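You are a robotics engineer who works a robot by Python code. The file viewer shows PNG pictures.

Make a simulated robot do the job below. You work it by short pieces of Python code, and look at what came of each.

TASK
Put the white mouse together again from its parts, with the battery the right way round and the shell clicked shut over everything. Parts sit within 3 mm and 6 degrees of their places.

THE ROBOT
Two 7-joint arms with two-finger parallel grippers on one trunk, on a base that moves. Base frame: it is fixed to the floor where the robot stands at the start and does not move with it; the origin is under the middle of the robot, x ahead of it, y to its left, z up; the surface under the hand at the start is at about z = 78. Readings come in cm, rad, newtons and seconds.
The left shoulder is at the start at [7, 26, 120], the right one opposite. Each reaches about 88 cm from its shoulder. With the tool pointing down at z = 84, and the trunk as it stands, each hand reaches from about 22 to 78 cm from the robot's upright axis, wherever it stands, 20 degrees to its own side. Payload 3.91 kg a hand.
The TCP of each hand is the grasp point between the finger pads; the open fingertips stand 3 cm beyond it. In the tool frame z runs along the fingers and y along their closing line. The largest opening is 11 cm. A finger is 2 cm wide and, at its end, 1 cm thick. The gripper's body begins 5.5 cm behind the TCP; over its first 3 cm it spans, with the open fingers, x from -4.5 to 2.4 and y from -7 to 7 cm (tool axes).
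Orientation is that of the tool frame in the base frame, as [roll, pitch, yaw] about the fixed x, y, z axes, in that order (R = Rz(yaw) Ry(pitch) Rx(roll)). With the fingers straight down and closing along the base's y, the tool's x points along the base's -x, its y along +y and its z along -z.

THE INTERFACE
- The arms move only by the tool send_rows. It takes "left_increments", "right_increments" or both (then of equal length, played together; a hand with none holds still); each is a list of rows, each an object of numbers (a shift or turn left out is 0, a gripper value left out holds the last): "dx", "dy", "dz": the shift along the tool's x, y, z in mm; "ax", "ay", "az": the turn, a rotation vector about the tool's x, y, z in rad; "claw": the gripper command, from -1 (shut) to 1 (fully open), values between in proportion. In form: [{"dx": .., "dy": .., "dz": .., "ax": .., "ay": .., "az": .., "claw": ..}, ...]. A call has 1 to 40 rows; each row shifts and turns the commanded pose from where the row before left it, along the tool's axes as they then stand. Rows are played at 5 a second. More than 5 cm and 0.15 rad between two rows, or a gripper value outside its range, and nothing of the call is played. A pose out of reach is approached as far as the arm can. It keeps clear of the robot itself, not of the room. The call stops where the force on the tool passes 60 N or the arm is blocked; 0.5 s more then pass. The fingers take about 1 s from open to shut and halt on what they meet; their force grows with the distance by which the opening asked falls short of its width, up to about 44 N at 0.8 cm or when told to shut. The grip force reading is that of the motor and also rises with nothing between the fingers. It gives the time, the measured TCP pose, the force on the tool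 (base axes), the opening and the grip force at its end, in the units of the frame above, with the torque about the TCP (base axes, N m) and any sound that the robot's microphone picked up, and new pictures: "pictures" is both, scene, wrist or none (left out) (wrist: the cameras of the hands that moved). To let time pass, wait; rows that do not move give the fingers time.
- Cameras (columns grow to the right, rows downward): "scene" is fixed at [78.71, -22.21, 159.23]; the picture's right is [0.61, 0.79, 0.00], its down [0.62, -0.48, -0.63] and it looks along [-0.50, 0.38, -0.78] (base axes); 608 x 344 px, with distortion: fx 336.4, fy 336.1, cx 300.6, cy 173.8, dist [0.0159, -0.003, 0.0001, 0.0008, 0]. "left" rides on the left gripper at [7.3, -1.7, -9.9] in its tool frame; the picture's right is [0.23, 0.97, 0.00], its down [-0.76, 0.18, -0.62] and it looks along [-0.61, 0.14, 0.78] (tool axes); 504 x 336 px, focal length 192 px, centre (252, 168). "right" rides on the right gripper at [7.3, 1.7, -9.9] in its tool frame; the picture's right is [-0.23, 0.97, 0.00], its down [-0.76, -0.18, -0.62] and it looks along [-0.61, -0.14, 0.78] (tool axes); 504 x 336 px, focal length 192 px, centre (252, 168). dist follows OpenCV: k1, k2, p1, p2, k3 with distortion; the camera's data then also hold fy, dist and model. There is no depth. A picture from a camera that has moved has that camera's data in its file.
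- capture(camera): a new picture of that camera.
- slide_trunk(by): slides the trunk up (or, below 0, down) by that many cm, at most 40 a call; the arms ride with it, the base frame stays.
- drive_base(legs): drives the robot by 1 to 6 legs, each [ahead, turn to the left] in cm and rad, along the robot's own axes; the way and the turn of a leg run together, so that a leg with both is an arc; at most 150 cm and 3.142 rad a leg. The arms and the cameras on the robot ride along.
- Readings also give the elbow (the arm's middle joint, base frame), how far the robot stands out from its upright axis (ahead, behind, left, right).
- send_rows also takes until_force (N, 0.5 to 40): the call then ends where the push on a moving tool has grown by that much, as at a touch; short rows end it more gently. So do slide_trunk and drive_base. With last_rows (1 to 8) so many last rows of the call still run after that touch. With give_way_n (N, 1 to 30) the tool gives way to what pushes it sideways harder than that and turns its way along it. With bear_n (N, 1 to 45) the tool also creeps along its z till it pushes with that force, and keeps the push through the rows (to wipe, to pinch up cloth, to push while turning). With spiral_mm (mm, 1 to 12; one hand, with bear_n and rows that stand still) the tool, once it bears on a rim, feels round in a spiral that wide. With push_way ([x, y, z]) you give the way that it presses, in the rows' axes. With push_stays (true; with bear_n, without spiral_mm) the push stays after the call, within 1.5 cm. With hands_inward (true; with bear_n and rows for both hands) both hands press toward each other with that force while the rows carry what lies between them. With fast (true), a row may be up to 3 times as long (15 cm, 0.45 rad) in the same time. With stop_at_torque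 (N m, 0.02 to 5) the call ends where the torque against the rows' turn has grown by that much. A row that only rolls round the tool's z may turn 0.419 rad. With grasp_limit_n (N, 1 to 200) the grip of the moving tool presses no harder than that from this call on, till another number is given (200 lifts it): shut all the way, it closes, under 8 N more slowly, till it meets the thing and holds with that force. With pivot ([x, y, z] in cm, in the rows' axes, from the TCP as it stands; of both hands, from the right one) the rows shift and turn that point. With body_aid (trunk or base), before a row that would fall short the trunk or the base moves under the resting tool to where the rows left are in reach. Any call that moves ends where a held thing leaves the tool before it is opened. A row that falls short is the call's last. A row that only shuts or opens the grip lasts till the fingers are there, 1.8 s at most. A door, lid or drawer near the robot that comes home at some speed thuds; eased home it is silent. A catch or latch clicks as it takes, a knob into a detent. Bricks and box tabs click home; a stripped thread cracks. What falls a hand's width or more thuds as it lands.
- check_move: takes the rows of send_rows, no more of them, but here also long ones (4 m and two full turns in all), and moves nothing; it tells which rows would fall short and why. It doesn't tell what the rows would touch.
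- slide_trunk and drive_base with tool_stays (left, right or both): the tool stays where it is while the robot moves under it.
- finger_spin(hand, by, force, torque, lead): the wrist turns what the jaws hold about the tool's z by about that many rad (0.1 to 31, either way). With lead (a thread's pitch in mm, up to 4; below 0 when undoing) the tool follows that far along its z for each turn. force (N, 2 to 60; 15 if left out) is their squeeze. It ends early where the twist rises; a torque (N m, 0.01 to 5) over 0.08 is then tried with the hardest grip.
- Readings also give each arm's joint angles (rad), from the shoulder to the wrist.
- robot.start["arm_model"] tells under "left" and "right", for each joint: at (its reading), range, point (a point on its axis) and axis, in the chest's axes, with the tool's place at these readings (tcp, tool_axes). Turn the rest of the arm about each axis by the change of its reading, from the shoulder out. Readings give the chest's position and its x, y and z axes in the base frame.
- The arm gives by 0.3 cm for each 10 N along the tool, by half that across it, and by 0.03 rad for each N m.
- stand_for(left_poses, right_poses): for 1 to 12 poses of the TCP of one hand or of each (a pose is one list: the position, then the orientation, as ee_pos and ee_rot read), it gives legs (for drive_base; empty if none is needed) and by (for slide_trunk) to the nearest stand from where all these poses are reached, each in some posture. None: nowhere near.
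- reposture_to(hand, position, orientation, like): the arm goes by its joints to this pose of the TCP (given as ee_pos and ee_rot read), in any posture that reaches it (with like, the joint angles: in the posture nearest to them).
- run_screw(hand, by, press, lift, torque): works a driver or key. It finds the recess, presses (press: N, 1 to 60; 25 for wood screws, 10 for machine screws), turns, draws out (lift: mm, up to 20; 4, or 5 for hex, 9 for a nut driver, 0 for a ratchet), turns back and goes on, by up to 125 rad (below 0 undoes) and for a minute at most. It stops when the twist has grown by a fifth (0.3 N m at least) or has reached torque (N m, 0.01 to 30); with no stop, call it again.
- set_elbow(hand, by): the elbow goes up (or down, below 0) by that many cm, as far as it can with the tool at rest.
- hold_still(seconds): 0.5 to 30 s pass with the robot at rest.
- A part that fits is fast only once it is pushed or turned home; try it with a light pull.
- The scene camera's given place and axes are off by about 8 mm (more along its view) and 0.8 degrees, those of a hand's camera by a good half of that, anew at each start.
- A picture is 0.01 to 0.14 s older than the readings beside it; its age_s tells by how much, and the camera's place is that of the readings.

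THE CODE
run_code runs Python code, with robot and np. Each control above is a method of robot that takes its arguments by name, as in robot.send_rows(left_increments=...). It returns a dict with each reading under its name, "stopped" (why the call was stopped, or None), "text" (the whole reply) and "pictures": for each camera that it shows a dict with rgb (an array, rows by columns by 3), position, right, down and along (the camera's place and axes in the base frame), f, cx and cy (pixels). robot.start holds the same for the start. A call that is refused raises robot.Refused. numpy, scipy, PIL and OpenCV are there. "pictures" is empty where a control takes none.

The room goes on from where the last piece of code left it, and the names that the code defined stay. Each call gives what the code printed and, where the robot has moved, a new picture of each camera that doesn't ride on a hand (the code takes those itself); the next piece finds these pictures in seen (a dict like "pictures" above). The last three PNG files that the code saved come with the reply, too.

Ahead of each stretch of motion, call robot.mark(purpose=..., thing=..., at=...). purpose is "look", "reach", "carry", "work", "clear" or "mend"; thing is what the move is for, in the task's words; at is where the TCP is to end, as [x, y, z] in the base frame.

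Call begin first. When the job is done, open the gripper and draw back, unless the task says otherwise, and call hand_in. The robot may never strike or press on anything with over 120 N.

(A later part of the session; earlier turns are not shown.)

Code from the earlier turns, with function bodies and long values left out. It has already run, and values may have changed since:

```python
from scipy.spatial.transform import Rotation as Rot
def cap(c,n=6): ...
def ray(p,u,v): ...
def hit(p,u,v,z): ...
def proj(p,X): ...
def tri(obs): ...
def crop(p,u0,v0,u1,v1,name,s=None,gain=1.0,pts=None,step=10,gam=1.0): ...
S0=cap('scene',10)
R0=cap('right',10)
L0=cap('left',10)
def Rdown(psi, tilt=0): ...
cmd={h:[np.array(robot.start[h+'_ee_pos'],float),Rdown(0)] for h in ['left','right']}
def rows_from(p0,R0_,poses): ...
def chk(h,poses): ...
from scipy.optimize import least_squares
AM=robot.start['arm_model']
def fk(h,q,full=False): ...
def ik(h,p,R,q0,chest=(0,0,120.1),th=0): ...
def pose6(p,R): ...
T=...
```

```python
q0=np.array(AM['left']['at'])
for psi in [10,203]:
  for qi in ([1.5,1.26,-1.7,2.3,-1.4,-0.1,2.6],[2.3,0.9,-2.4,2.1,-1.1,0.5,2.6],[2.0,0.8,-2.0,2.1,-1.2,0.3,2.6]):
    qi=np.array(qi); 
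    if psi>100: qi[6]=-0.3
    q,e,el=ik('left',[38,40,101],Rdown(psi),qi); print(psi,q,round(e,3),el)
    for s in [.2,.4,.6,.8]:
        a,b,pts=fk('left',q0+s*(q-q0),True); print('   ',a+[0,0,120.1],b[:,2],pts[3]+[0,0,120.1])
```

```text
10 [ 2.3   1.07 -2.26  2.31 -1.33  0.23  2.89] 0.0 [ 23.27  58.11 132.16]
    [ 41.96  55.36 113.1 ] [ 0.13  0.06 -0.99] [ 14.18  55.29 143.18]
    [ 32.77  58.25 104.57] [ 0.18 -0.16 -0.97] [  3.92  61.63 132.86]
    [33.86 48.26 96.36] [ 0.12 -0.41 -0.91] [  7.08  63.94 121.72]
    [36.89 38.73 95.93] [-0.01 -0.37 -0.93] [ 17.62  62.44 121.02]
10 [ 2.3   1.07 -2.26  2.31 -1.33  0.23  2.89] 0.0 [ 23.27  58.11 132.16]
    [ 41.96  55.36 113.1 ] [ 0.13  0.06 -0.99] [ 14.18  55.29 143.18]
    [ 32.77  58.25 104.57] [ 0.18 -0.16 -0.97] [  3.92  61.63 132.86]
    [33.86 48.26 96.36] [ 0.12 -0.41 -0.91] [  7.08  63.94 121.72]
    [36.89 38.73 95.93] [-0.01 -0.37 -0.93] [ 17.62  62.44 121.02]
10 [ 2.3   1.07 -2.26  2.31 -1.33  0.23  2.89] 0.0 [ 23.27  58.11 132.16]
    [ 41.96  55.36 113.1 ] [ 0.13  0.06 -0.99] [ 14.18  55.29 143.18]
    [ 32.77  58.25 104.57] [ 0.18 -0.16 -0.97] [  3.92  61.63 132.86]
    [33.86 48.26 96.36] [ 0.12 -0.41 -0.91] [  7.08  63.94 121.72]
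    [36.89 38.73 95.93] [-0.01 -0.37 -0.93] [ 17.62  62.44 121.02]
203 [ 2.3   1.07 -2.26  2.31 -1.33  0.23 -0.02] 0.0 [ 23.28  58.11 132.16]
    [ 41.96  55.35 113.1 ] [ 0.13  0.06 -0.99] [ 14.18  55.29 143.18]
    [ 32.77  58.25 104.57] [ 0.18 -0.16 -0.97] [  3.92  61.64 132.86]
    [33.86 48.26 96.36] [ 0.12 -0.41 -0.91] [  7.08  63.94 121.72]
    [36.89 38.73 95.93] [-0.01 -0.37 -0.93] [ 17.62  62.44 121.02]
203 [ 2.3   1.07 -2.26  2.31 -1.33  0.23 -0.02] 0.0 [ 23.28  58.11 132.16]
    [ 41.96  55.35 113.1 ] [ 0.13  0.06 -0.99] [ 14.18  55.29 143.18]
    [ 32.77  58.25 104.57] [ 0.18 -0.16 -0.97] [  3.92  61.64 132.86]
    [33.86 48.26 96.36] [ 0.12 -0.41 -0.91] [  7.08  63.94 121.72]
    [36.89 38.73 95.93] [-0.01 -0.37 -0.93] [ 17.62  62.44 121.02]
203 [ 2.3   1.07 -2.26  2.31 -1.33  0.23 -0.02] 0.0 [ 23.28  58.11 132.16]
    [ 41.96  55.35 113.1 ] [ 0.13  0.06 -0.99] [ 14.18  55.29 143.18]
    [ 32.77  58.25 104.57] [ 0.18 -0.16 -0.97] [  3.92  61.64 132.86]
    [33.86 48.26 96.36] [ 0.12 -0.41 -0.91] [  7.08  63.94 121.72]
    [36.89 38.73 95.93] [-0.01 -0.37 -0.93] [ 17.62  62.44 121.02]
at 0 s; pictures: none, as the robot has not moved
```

```python
robot.mark(purpose='look',thing='mouse base',at=[38,40,101])
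R_=Rdown(203)
r=robot.reposture_to(hand='left',position=[38,40,101],orientation=[float(x) for x in R_.as_euler('xyz')],like=[2.3,1.07,-2.26,2.31,-1.33,0.23,-0.02])
print(r['text'])
cmd['left']=[np.array([38,40,101.]),R_]
L1=cap('left',10); print(L1['position'])
crop(L1,0,0,504,336,'a.png',step=50)
u,v=proj(L1,[35,42,79])[0].astype(int); crop(L1,u-50,max(v-50,0),u+50,v+50,'b.png',gain=1.4)
```

```text
time: 6.4
left_ee_pos: [38.07, 40.0, 100.94]
left_ee_rot: [3.139, 0.004, 0.401]
left_ft_force: [-0.5, -0.2, 0.5]
left_ft_torque: [-0.01, -0.03, 0.01]
left_opening: 10.99
left_grip_force: 0.0
left_joint angles: [2.318, 1.072, -2.278, 2.309, -1.323, 0.23, -0.026]
left_elbow: [23.17, 58.03, 132.34]
right_ee_pos: [38.02, -7.48, 103.29]
right_ee_rot: [3.141, 0.0, -3.141]
right_ft_force: [-0.4, -0.2, -0.3]
right_ft_torque: [0.0, -0.02, -0.03]
right_opening: 11.01
right_grip_force: 0.1
right_joint angles: [1.866, 0.204, -1.534, 2.218, -1.47, 0.286, -2.679]
right_elbow: [43.23, -30.64, 131.08]
trunk travel left (down, up): [-71.0, 23.0]
robot x, y, heading: [0.22, -0.13, -0.0]
stands out: [50.8, 28.4, 65.8, 37.4]
chest position: [-0.04, 0.02, 120.2]
chest axes: [[1.0, 0.0, -0.0001], [0.0, 1.0, -0.0001], [0.0001, 0.0001, 1.0]]
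[ 44.24  44.58 110.86]
a.png origin 0 0 scale 2
b.png origin 180 36 scale 11
at 6 s; pictures: scene, a.png, b.png
```

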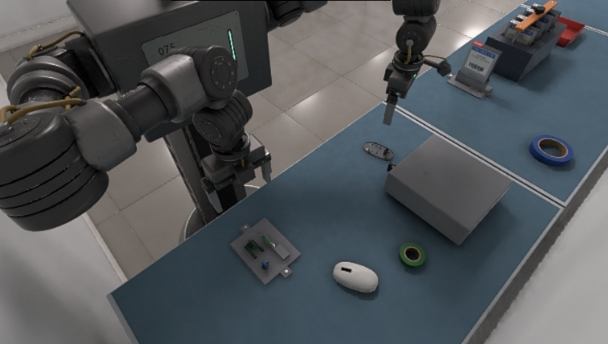

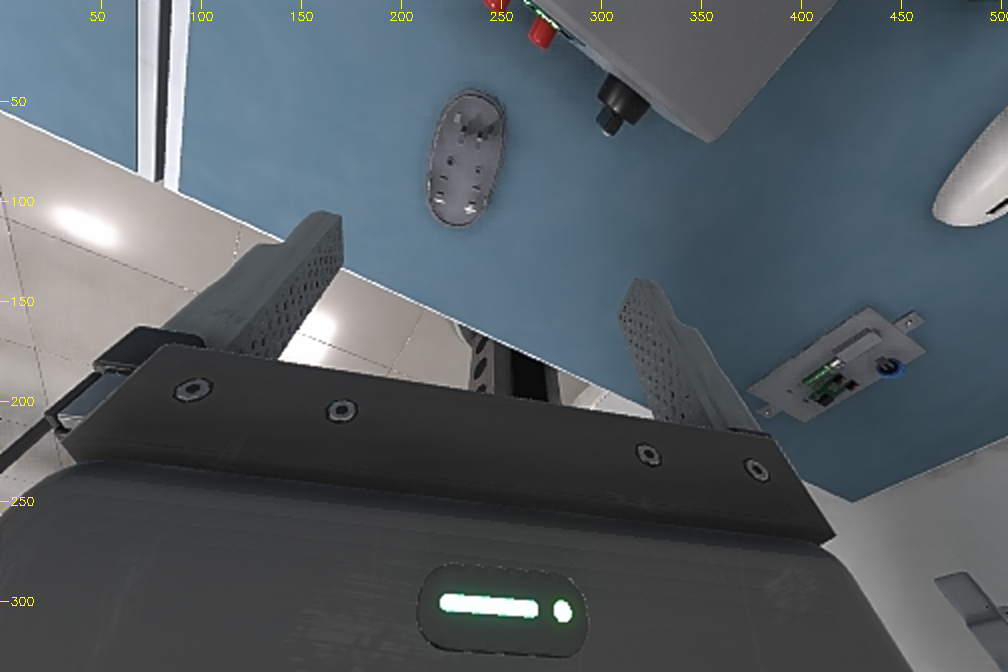

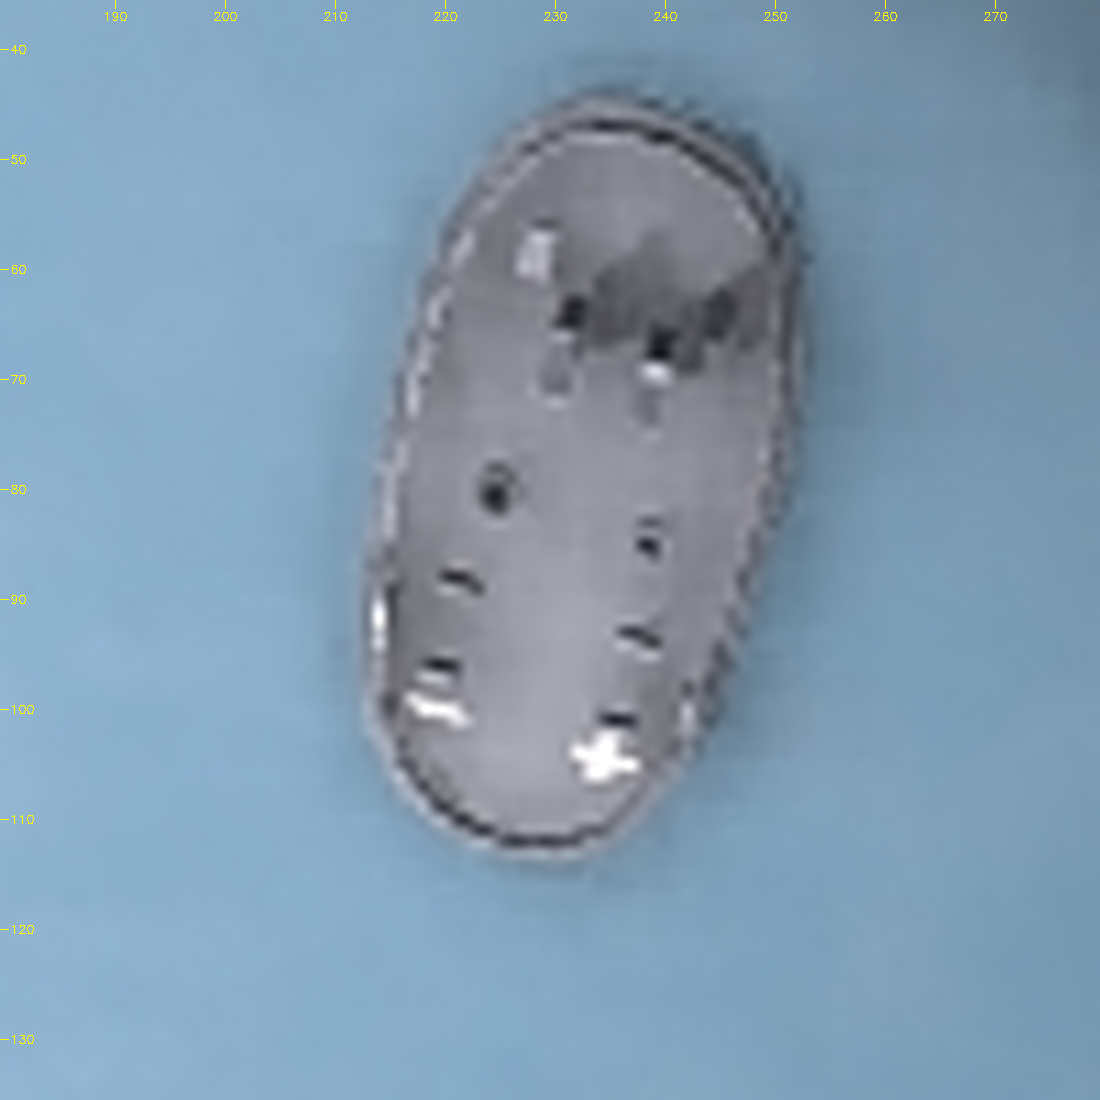

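```python
for n,uv,z in [('front',(237.5,44.5),78.4),('rear',(226,114),78.4),('pinL',(224.5,80),78.6),('pinR',(238.6,84.6),78.6),('minus',(219.3,100),78.3),('plus',(234.4,104.4),78.3)]:
    print(n,hit(L1,*uv,z))
print(tri([(L1,304,67),(L0,268.5,0)]), tri([(L1,355,70),(L0,229,22)]), tri([(L1,270,22),(L0,303,22)]))
```

```text
front [40.32 44.21 78.4 ]
rear [30.44 40.13 78.4 ]
pinL [35.19 43.26 78.6 ]
pinR [35.92 41.09 78.6 ]
minus [31.85 42.32 78.3 ]
plus [32.72 39.85 78.3 ]
(array([43.66, 35.17, 80.91]), [array([-1. ,  1.6]), array([-0.2,  2.2])]) (array([47.33, 30.3 , 83.39]), [array([-1.5,  2. ]), array([0.1, 2.3])]) (array([44.81, 41.88, 76.45]), [array([-1. ,  2.2]), array([-0.4,  2.1])])
at 6 s; pictures: none, as the robot has not moved
```

```python
from scipy.spatial.transform import Slerp
LOG=[]
def brief(r,h='left'):
    print('t',r['time'],'stop',r['stopped'],'pos',r[h+'_ee_pos'],'rot',r[h+'_ee_rot'],'F',r[h+'_ft_force'],'T',r[h+'_ft_torque'],'open',r[h+'_opening'],'grip',r[h+'_grip_force'],'q',r[h+'_joint angles'])
    ex={k:v for k,v in r.items() if k not in robot.start and k!='pictures'}
    if ex: print(ex)
def claw(w): return float(np.clip(2*w/11-1,-1,1))
def line(h,p,R,n,c=None,ease=True):
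    p0,R0_=cmd[h]; sl=Slerp([0,1],Rot.concatenate([R0_,R])); out=[]
    for i in range(1,n+1):
        s=i/n
        if ease: s=0.5*s+0.5*(3*s*s-2*s**3)
        s=min(s,1); out.append((p0+s*(np.array(p,float)-p0),sl(s),c))
    return out
def play(left=None,right=None,**kw):
    a={}
    if left: a['left_increments']=rows_from(*cmd['left'],left)
    if right: a['right_increments']=rows_from(*cmd['right'],right)
    r=robot.send_rows(**a,**kw); LOG.append(r)
    for h,ps in (('left',left),('right',right)):
        if ps:
            if r['stopped'] is None: cmd[h]=[np.array(ps[-1][0],float),ps[-1][1]]
            else: cmd[h]=[np.array(r[h+'_ee_pos'],float),Rot.from_euler('xyz',r[h+'_ee_rot'])]
            brief(r,h)
    return r
robot.mark(purpose='look',thing='mouse base',at=[35.3,40.4,86])
r=play(line('left',[35.3,40.4,86],Rdown(203),7))
L2=cap('left',12); print(L2['position'])
crop(L2,0,0,504,336,'a.png',step=50)
crop(L2,170,10,310,170,'b.png',gain=1.4)
```

```text
t 8.3 stop None pos [35.28, 40.42, 85.89] rot [3.139, 0.004, 0.401] F [-0.4, 0.1, -0.6] T [-0.02, -0.01, 0.01] open 10.99 grip 0.0 q [1.77, 1.141, -2.183, 2.267, -1.178, -0.202, -0.11]
{"left joints allow a turn about the tool's z of": [2.793, -2.967]}
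[41.46 44.76 95.88]
a.png origin 0 0 scale 2
b.png origin 170 10 scale 6
at 8 s; pictures: scene, a.png, b.png
```

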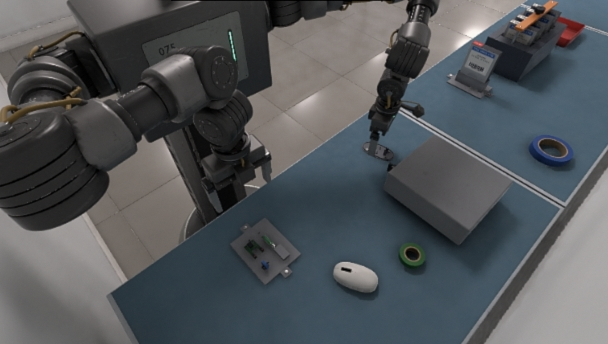

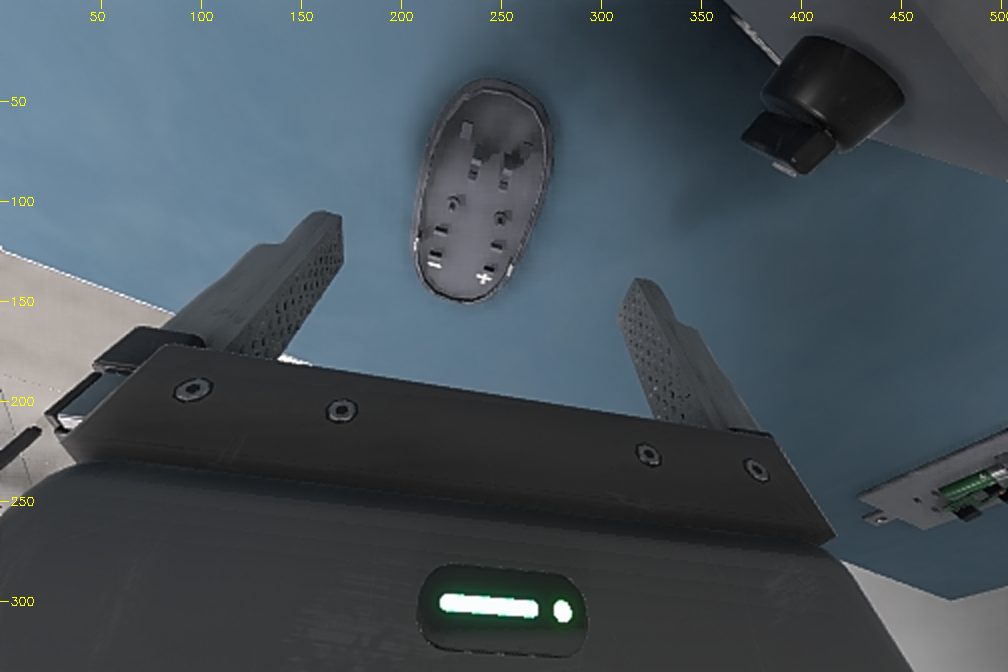

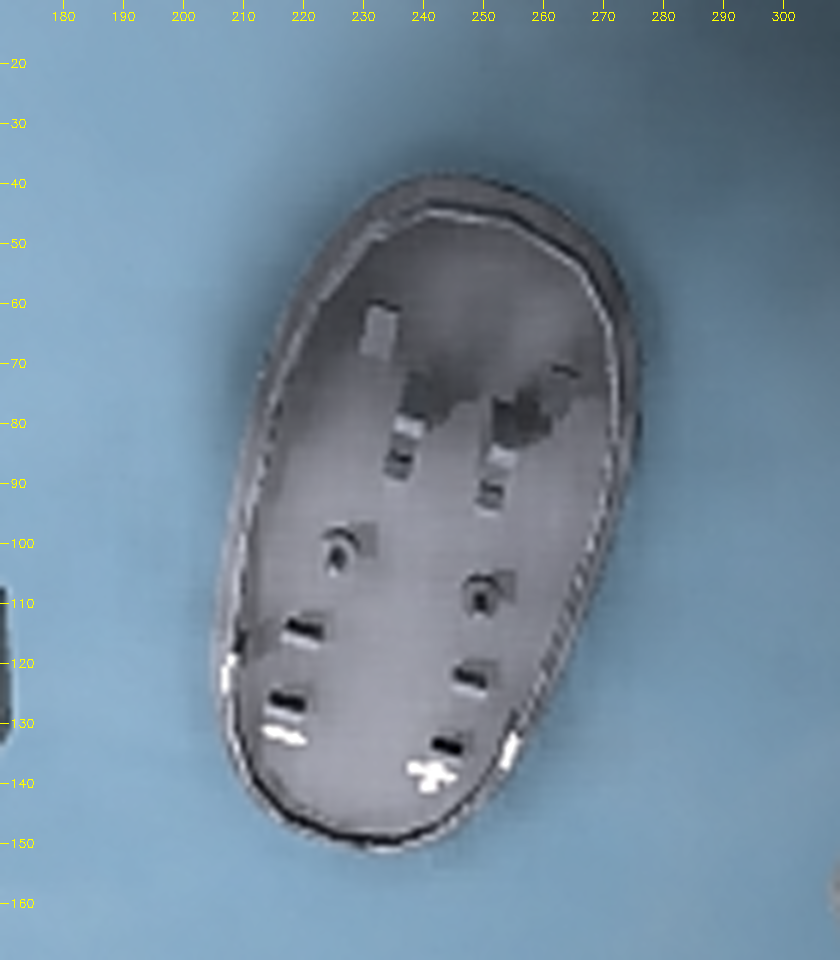

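```python
for n,a,b in [('pinL',(224.5,80),(225.7,102.2)),('pinR',(238.6,84.6),(249.6,109.4)),('minus',(219.3,100),(216.8,132)),('plus',(234.4,104.4),(241.4,138.4)),('rib1',(221.3,88.3),(220,114.2)),('rib2',(237.6,93.3),(247.8,122.3)),('rib3',(219.6,96),(217.2,126.3)),('rib4',(235.6,101),(244,133.6)),('restL',(228.3,58.5),(232.6,65))]:
    print(n,*tri([(L1,*a),(L2,*b)]))
crop(L2,200,30,285,100,'a.png',gain=1.5,step=5)
crop(L2,195,90,280,160,'b.png',gain=1.4,step=5)
crop(L2,420,200,504,280,'c.png',gain=1.6,step=5)
```

```text
pinL [35.96 43.31 81.21] [array([ 0.5, -0. ]), array([-1.,  0.])]
pinR [36.45 41.31 80.68] [array([ 0., -0.]), array([-0., -0.])]
minus [32.27 42.32 79.29] [array([0.5, 0.1]), array([-0.9, -0.1])]
plus [33.12 39.97 79.33] [array([ 0.3, -0.1]), array([-0.4,  0.1])]
rib1 [34.2  43.02 79.7 ] [array([0.5, 0.1]), array([-0.9, -0.1])]
rib2 [35.15 40.63 80.02] [array([ 0.3, -0.1]), array([-0.5,  0.2])]
rib3 [32.96 42.62 79.56] [array([0.5, 0.1]), array([-0.9, -0.1])]
rib4 [33.81 40.15 79.59] [array([ 0.3, -0.1]), array([-0.6,  0.1])]
restL [39.64 44.41 86.85] [array([-0.1,  0.1]), array([ 0.3, -0.2])]
a.png origin 200 30 scale 15
b.png origin 195 90 scale 15
c.png origin 420 200 scale 13
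at 8 s; pictures: a.png, b.png, c.png
```

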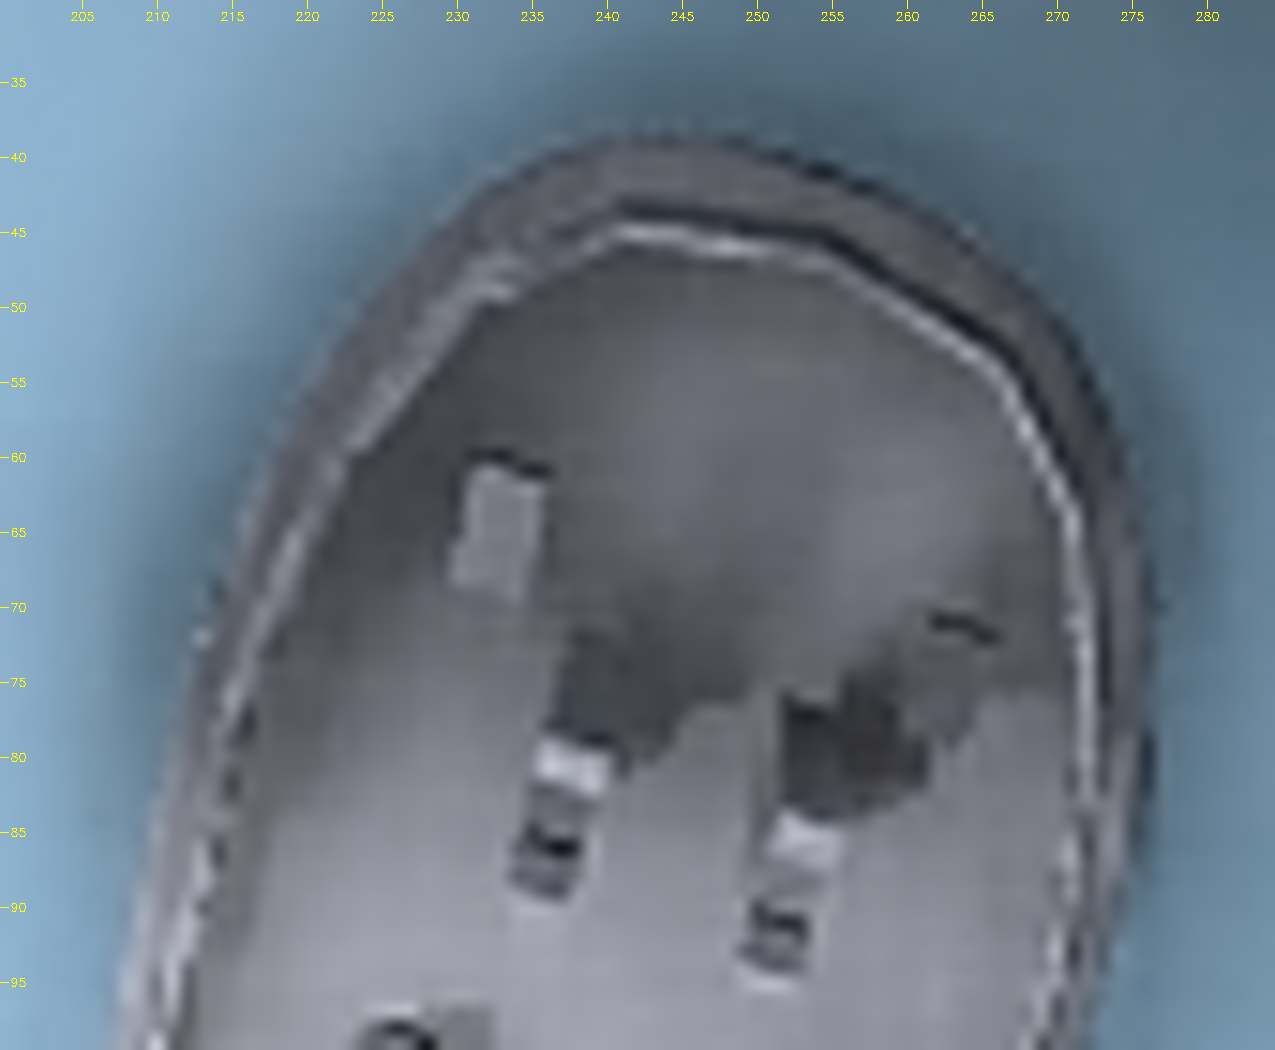

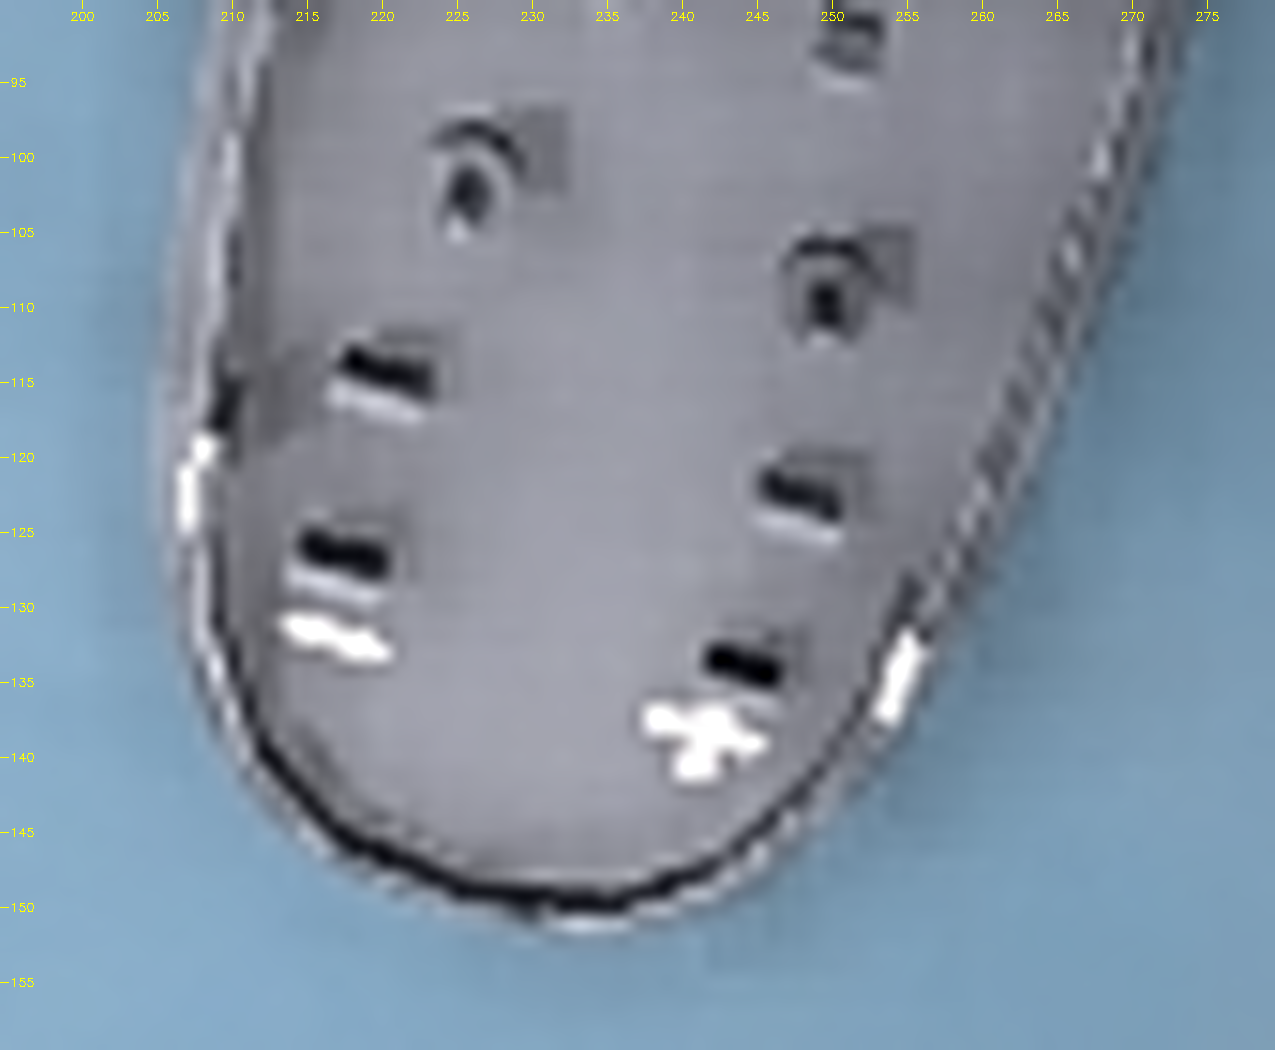

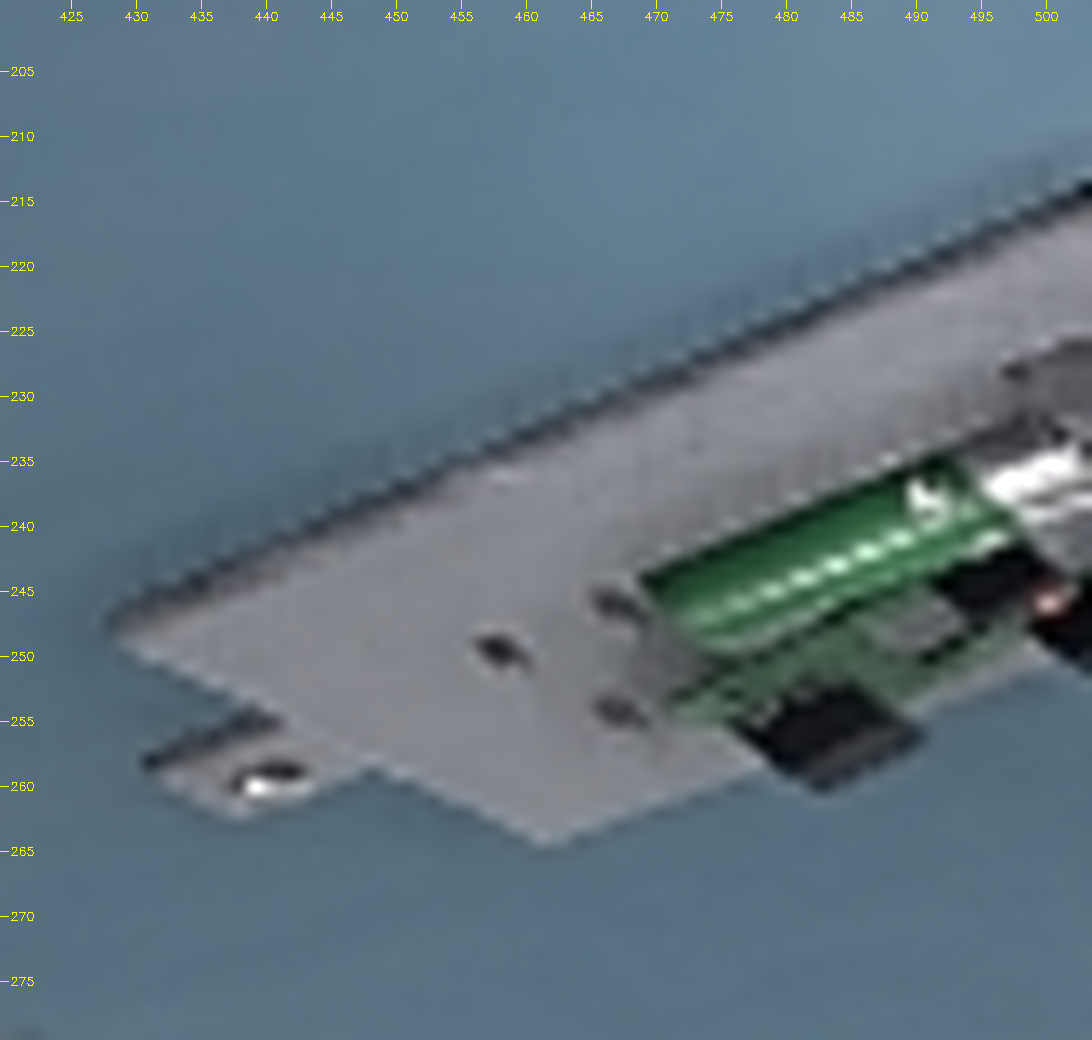

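```python
CAMT={'left':(np.array([7.3,-1.7,-9.9]),None)}
Rn=Rdown(0).as_matrix()
Rc_l=Rn.T@np.c_[L0['right'],L0['down'],L0['along']]; print(np.round(Rc_l,4).tolist())
for p_,ps,c in [(L1,203,[38,40,101]),(L2,203,[35.3,40.4,86])]:
    Rn=Rdown(ps).as_matrix(); print(np.round(Rn.T@np.c_[p_['right'],p_['down'],p_['along']],4).tolist(), Rn.T@(p_['position']-c))
def vcam(p,R):
    M=R.as_matrix()@Rc_l
    return dict(position=np.array(p)+R.apply([7.3,-1.7,-9.9]),right=M[:,0],down=M[:,1],along=M[:,2],f=191.9,cx=252,cy=168)
for p,ps in [([34,32,87],200),([34,29,88],198),([35,28,90],198),([33,30,87],190)]:
    print(p,proj(vcam(p,Rdown(ps)),[[40.3,44.2,78],[35.5,42.2,78],[30.4,40.1,78]]).tolist())
for p,ps in [([39,3,90],189),([38,1,88],188)]:
    print(p,proj(vcam(p,Rdown(ps)),[[46,-9,79],[41,-9,79],[37,-9,79]]).tolist())
chk('right',[([38,-34,104],Rdown(0))])
crop(L1,365,140,470,220,'a.png',gain=1.6,step=5)
crop(L1,280,0,400,80,'b.png',gain=1.6,step=5)
crop(L2,110,90,360,190,'c.png',gain=1.4,step=10)
```

```text
[[0.2273, -0.7615, -0.607], [0.9738, 0.1774, 0.142], [-0.0004, -0.6234, 0.7819]]
[[0.2263, -0.7602, -0.6089], [0.9741, 0.1754, 0.1431], [-0.0019, -0.6255, 0.7802]] [ 7.53 -1.78 -9.86]
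[[0.2281, -0.7594, -0.6094], [0.9736, 0.1769, 0.1439], [-0.0015, -0.6262, 0.7797]] [ 7.37 -1.61 -9.88]
[34, 32, 87] [[143.54936321592263, -75.96985660347477], [154.31058194827582, 25.727118655532877], [161.44063912804074, 95.40138250418444]]
[34, 29, 88] [[95.44310597407588, -103.04275917142519], [118.7763506793824, 5.075195581404898], [134.47373545840344, 78.92876411794235]]
[35, 28, 90] [[96.47585745279048, -81.74727988740429], [117.17061447083461, 11.02210165595119], [131.76703681403845, 77.44097964786056]]
[33, 30, 87] [[85.89206016932982, -84.89806234062979], [121.12541199679086, 21.584644511995435], [144.73573820407313, 93.66515239900772]]
[39, 3, 90] [[385.20409546248396, 83.5927922792828], [352.31125182572987, 124.97714967356706], [331.46784262032975, 151.20142828557914]]
[38, 1, 88] [[389.3114285644811, 67.37904171883835], [351.97555960307136, 117.101453309861], [329.1200245694802, 147.539537428055]]
right hand would fall short: row 1 (row 1: joint 5, 7 at its end (1 is at the shoulder); short by 8.0 cm and 0.0 rad; another posture of the arm reaches the last pose; with body_aid the robot looks for a place from which the rows are in reach)
a.png origin 365 140 scale 13
b.png origin 280 0 scale 11
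c.png origin 110 90 scale 5
at 8 s; pictures: scene, a.png, b.png, c.png
```

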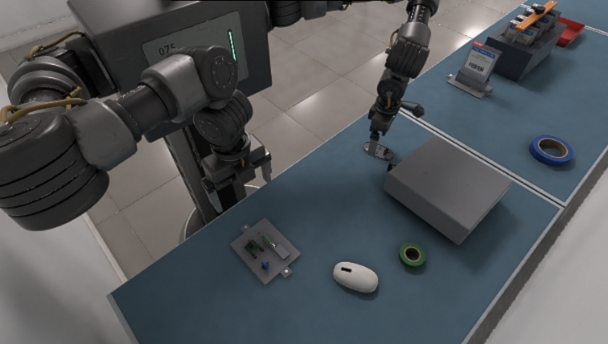

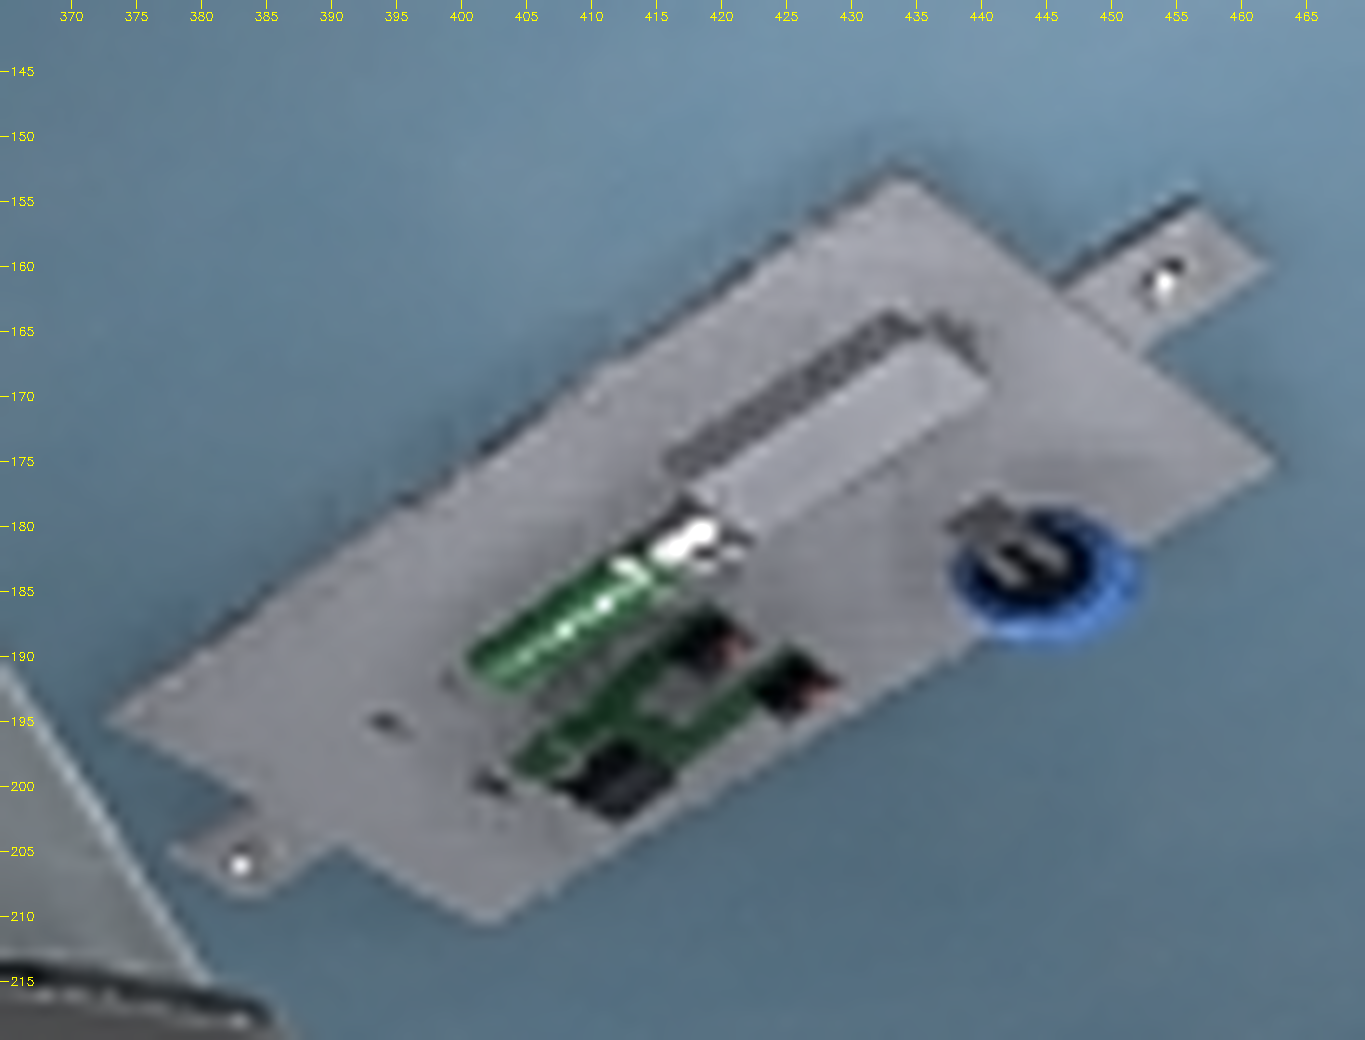

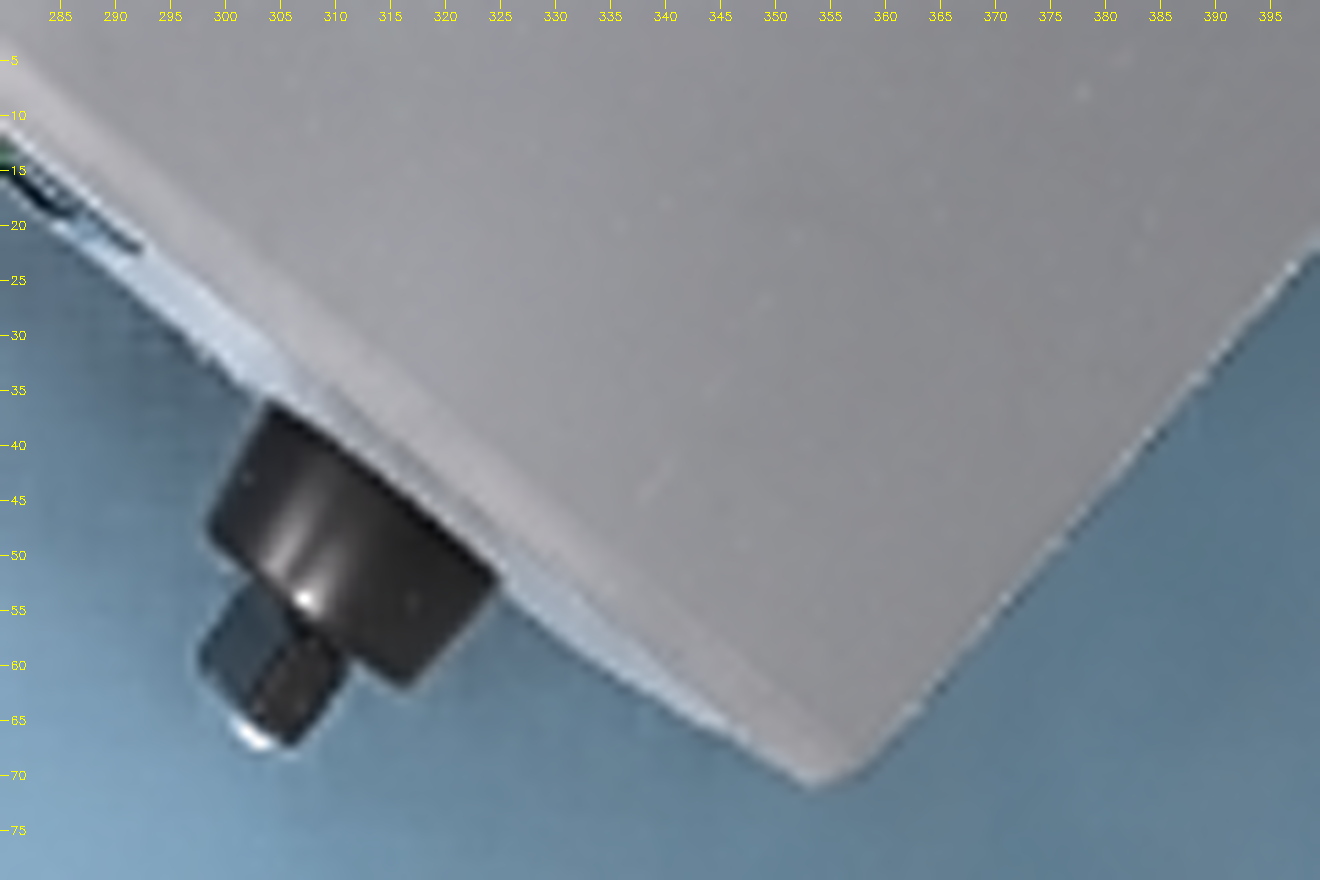

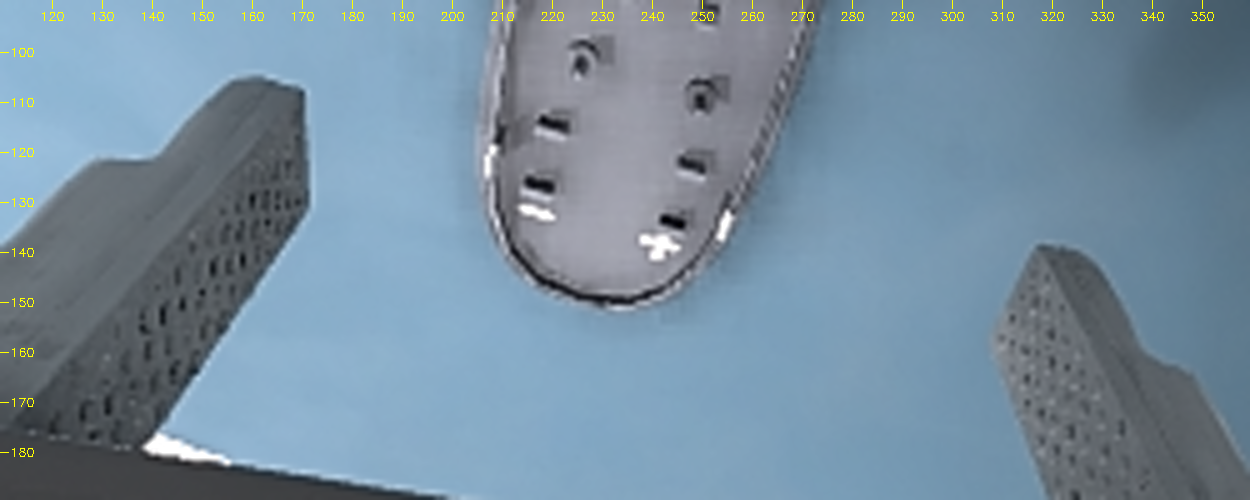

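```python
TC=vcam([0,0,0],Rot.identity())
print(proj(TC,[[1,-5.5,3],[-1,-5.5,3],[1,5.5,3],[-1,5.5,3]]))
for p,ps in [([39,31,90],187),([39.5,30,91],186),([38.5,32,89],187)]:
    print(p,proj(vcam(p,Rdown(ps)),[[40.3,44.2,78],[38,43.2,79.5],[35.5,42.2,78],[30.4,40.1,78]]).round().tolist())
for p,ps in [([38,-34,104],25),([38,-34,104],45),([38,-36,100],60)]:
    chk('right',[(p,Rdown(ps))])
chk('left',[([39,31,90],Rdown(187)),([39,10,90],Rdown(187))])
for n,l1,l2,r_ in [('c2',(372.7,195),(427.8,248),(283,25.5)),('c1',(402,211),(461.7,265),(207.8,54.5)),('bolt1',(383,205.6),(440,259.8),(241.3,32.5))]:
    print(n,tri([(L1,*l1),(L2,*l2)]),tri([(L1,*l1),(L2,*l2),(R0,*r_)]))
```

```text
[[178.27 111.76]
 [178.42 136.48]
 [323.63 142.72]
 [312.84 162.72]]
[39, 31, 90] [[126.0, 38.0], [130.0, 71.0], [147.0, 94.0], [163.0, 138.0]]
[39.5, 30, 91] [[120.0, 42.0], [125.0, 72.0], [142.0, 95.0], [159.0, 136.0]]
[38.5, 32, 89] [[132.0, 38.0], [136.0, 72.0], [153.0, 96.0], [169.0, 141.0]]
right hand would fall short: row 1 (row 1: joint 5, 7 at its end (1 is at the shoulder); short by 15.0 cm and 0.244 rad; another posture of the arm reaches the last pose; with body_aid the robot looks for a place from which the rows are in reach)
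right hand would fall short: row 1 (row 1: joint 5, 7 at its end (1 is at the shoulder); short by 18.1 cm and 0.541 rad; another posture of the arm reaches the last pose; with body_aid the robot looks for a place from which the rows are in reach)
right hand would fall short: row 1 (row 1: joint 5, 7 at its end (1 is at the shoulder); short by 21.3 cm and 0.785 rad; another posture of the arm reaches the last pose; with body_aid the robot looks for a place from which the rows are in reach)
every row is in reach
c2 (array([33.63, -0.25, 77.99]), [array([ 0., -0.]), array([0., 0.])]) (array([33.17, -1.58, 77.24]), [array([-0.1,  1. ]), array([-2.2, -0.6]), array([0.1, 3.1])])
c1 (array([ 34.74, -11.67,  78.34]), [array([-0.1,  0.1]), array([ 0.2, -0.1])]) (array([ 34.2 , -13.93,  77.32]), [array([-0. ,  1.2]), array([-2.5, -1.1]), array([0.9, 2.9])])
bolt1 (array([33.19, -5.09, 78.61]), [array([ 0.2, -0.2]), array([-0.3,  0.2])]) (array([32.5 , -7.84, 77.27]), [array([0.9, 1.3]), array([-3. , -1.3]), array([0.8, 2.3])])
at 8 s; pictures: scene
```

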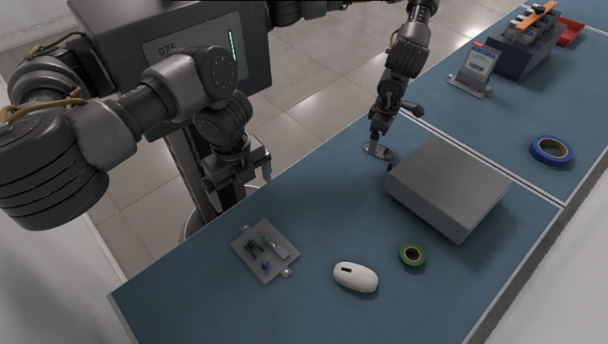

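```python
t=robot.check_move(right_increments=rows_from(*cmd['right'],[([38,-35,104],Rdown(-30))]))['text']; print(t)
if 'every row' in t:
    robot.mark(purpose='reach',thing='circuit board',at=[38.3,-8.5,88])
    p0=cmd['left'][0].copy()
    ps=line('left',[39,31,91],Rdown(188),10)
    r=play(ps,line('right',[38,-35,104],Rdown(-30),10))
    L3=cap('left',12); print(L3['position'])
    crop(L3,0,0,504,336,'a.png',step=50)
    crop(L3,80,20,200,150,'b.png',gain=1.4,step=5)
```

```text
every row is in reach
t 10.0 stop stopped in row 7 (right hand): the arm was blocked (forearm on something outside); the commanded pose is now the measured one pos [37.23, 36.14, 88.29] rot [3.14, -0.004, 0.279] F [-0.6, -0.3, -0.3] T [-0.06, 0.0, 0.01] open 10.99 grip 0.0 q [1.801, 0.997, -2.14, 2.307, -1.204, -0.157, -0.044]
{"left joints allow a turn about the tool's z of": [2.967, -2.967], "right joints allow a turn about the tool's z of": [5.585, -0.349], 'the right forearm leant on something, up to 51 N': '', 'stops so far': 1, 'stopped in row 7 (right hand)': 'the arm was blocked (forearm on something outside); the commanded pose is now the measured one'}
t 10.0 stop stopped in row 7 (right hand): the arm was blocked (forearm on something outside); the commanded pose is now the measured one pos [37.75, -20.16, 103.65] rot [-3.142, 0.005, 2.903] F [-0.1, 0.4, 0.0] T [0.03, 0.02, -0.01] open 11.01 grip 0.1 q [2.114, 0.546, -1.873, 2.416, -1.22, 0.293, -2.623]
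{"left joints allow a turn about the tool's z of": [2.967, -2.967], "right joints allow a turn about the tool's z of": [5.585, -0.349], 'the right forearm leant on something, up to 51 N': '', 'stops so far': 1, 'stopped in row 7 (right hand)': 'the arm was blocked (forearm on something outside); the commanded pose is now the measured one'}
[43.78 39.73 98.19]
a.png origin 0 0 scale 2
b.png origin 80 20 scale 8
at 10 s; pictures: scene, a.png, b.png
```

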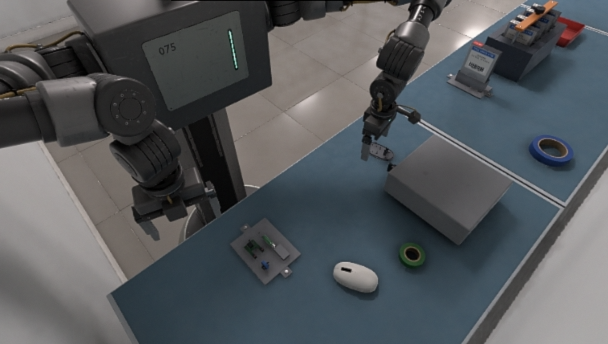

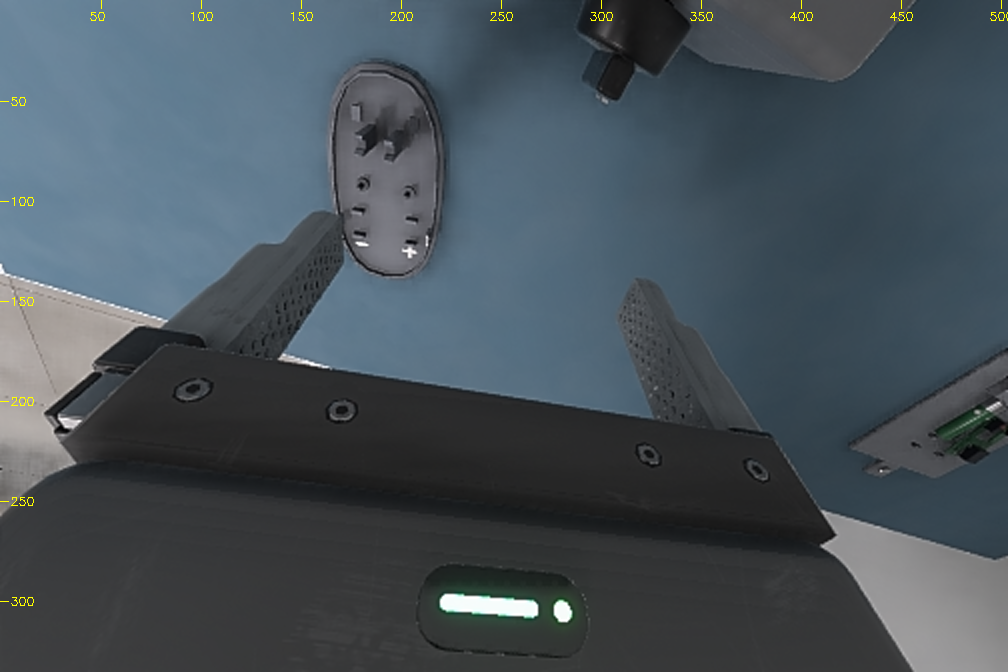

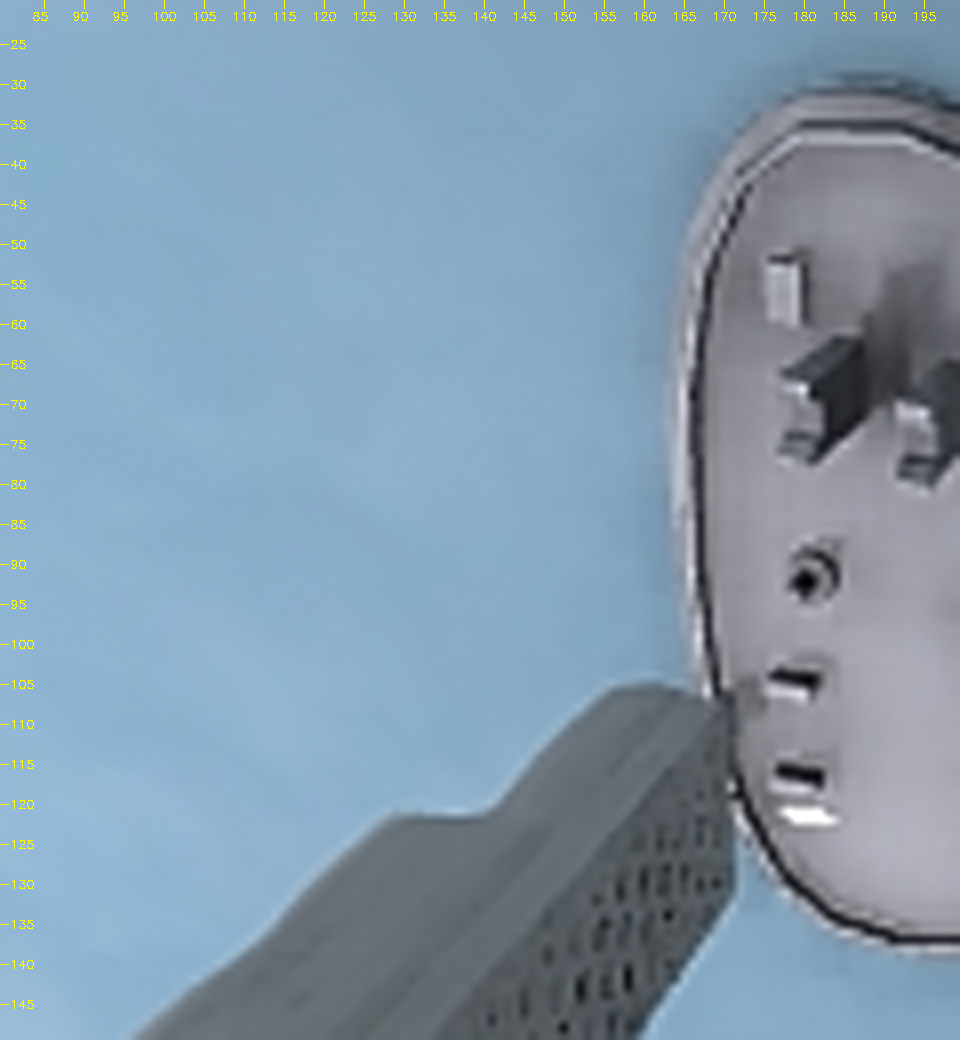

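```python
print(r['text'])
R1=cap('right',8); S1=cap('scene',6)
crop(R1,0,0,504,336,'a.png',step=50,s=3)
crop(S1,0,0,304,344,'b.png',step=50,s=3,gain=1.3)
crop(L3,150,20,235,145,'c.png',gain=1.4,step=5)
print([hit(R0,*uv,78) for uv in [(14,54),(170,220)]])
print([hit(S0,*uv,0) for uv in [(2,80),(126,281)]])
```

```text
time: 10.0
left_ee_pos: [37.23, 36.14, 88.29]
left_ee_rot: [3.14, -0.004, 0.279]
left_ft_force: [-0.6, -0.3, -0.3]
left_ft_torque: [-0.06, 0.0, 0.01]
left_opening: 10.99
left_grip_force: 0.0
left_joint angles: [1.801, 0.997, -2.14, 2.307, -1.204, -0.157, -0.044]
left_elbow: [29.44, 56.33, 123.91]
right_ee_pos: [37.75, -20.16, 103.65]
right_ee_rot: [-3.142, 0.005, 2.903]
right_ft_force: [-0.1, 0.4, 0.0]
right_ft_torque: [0.03, 0.02, -0.01]
right_opening: 11.01
right_grip_force: 0.1
right_joint angles: [2.114, 0.546, -1.873, 2.416, -1.22, 0.293, -2.623]
right_elbow: [36.69, -43.05, 136.95]
left joints allow a turn about the tool's z of: [2.967, -2.967]
right joints allow a turn about the tool's z of: [5.585, -0.349]
the right forearm leant on something, up to 51 N
trunk travel left (down, up): [-71.0, 23.0]
robot x, y, heading: [0.21, -0.13, -0.0]
stands out: [46.3, 28.4, 64.0, 50.2]
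chest position: [-0.05, 0.09, 120.06]
chest axes: [[1.0, -0.0005, 0.0005], [0.0005, 1.0, -0.0009], [-0.0005, 0.0009, 1.0]]
stops so far: 1
stopped in row 7 (right hand): the arm was blocked (forearm on something outside); the commanded pose is now the measured one
a.png origin 0 0 scale 3
b.png origin 0 0 scale 3
c.png origin 150 20 scale 8
[array([ 26.68, -43.7 ,  78.  ]), array([ 71.5 , -40.43,  78.  ])]
[array([-237.85,  -69.1 ,    0.  ]), array([-21.68, -50.81,   0.  ])]
at 10 s; pictures: a.png, b.png, c.png
```

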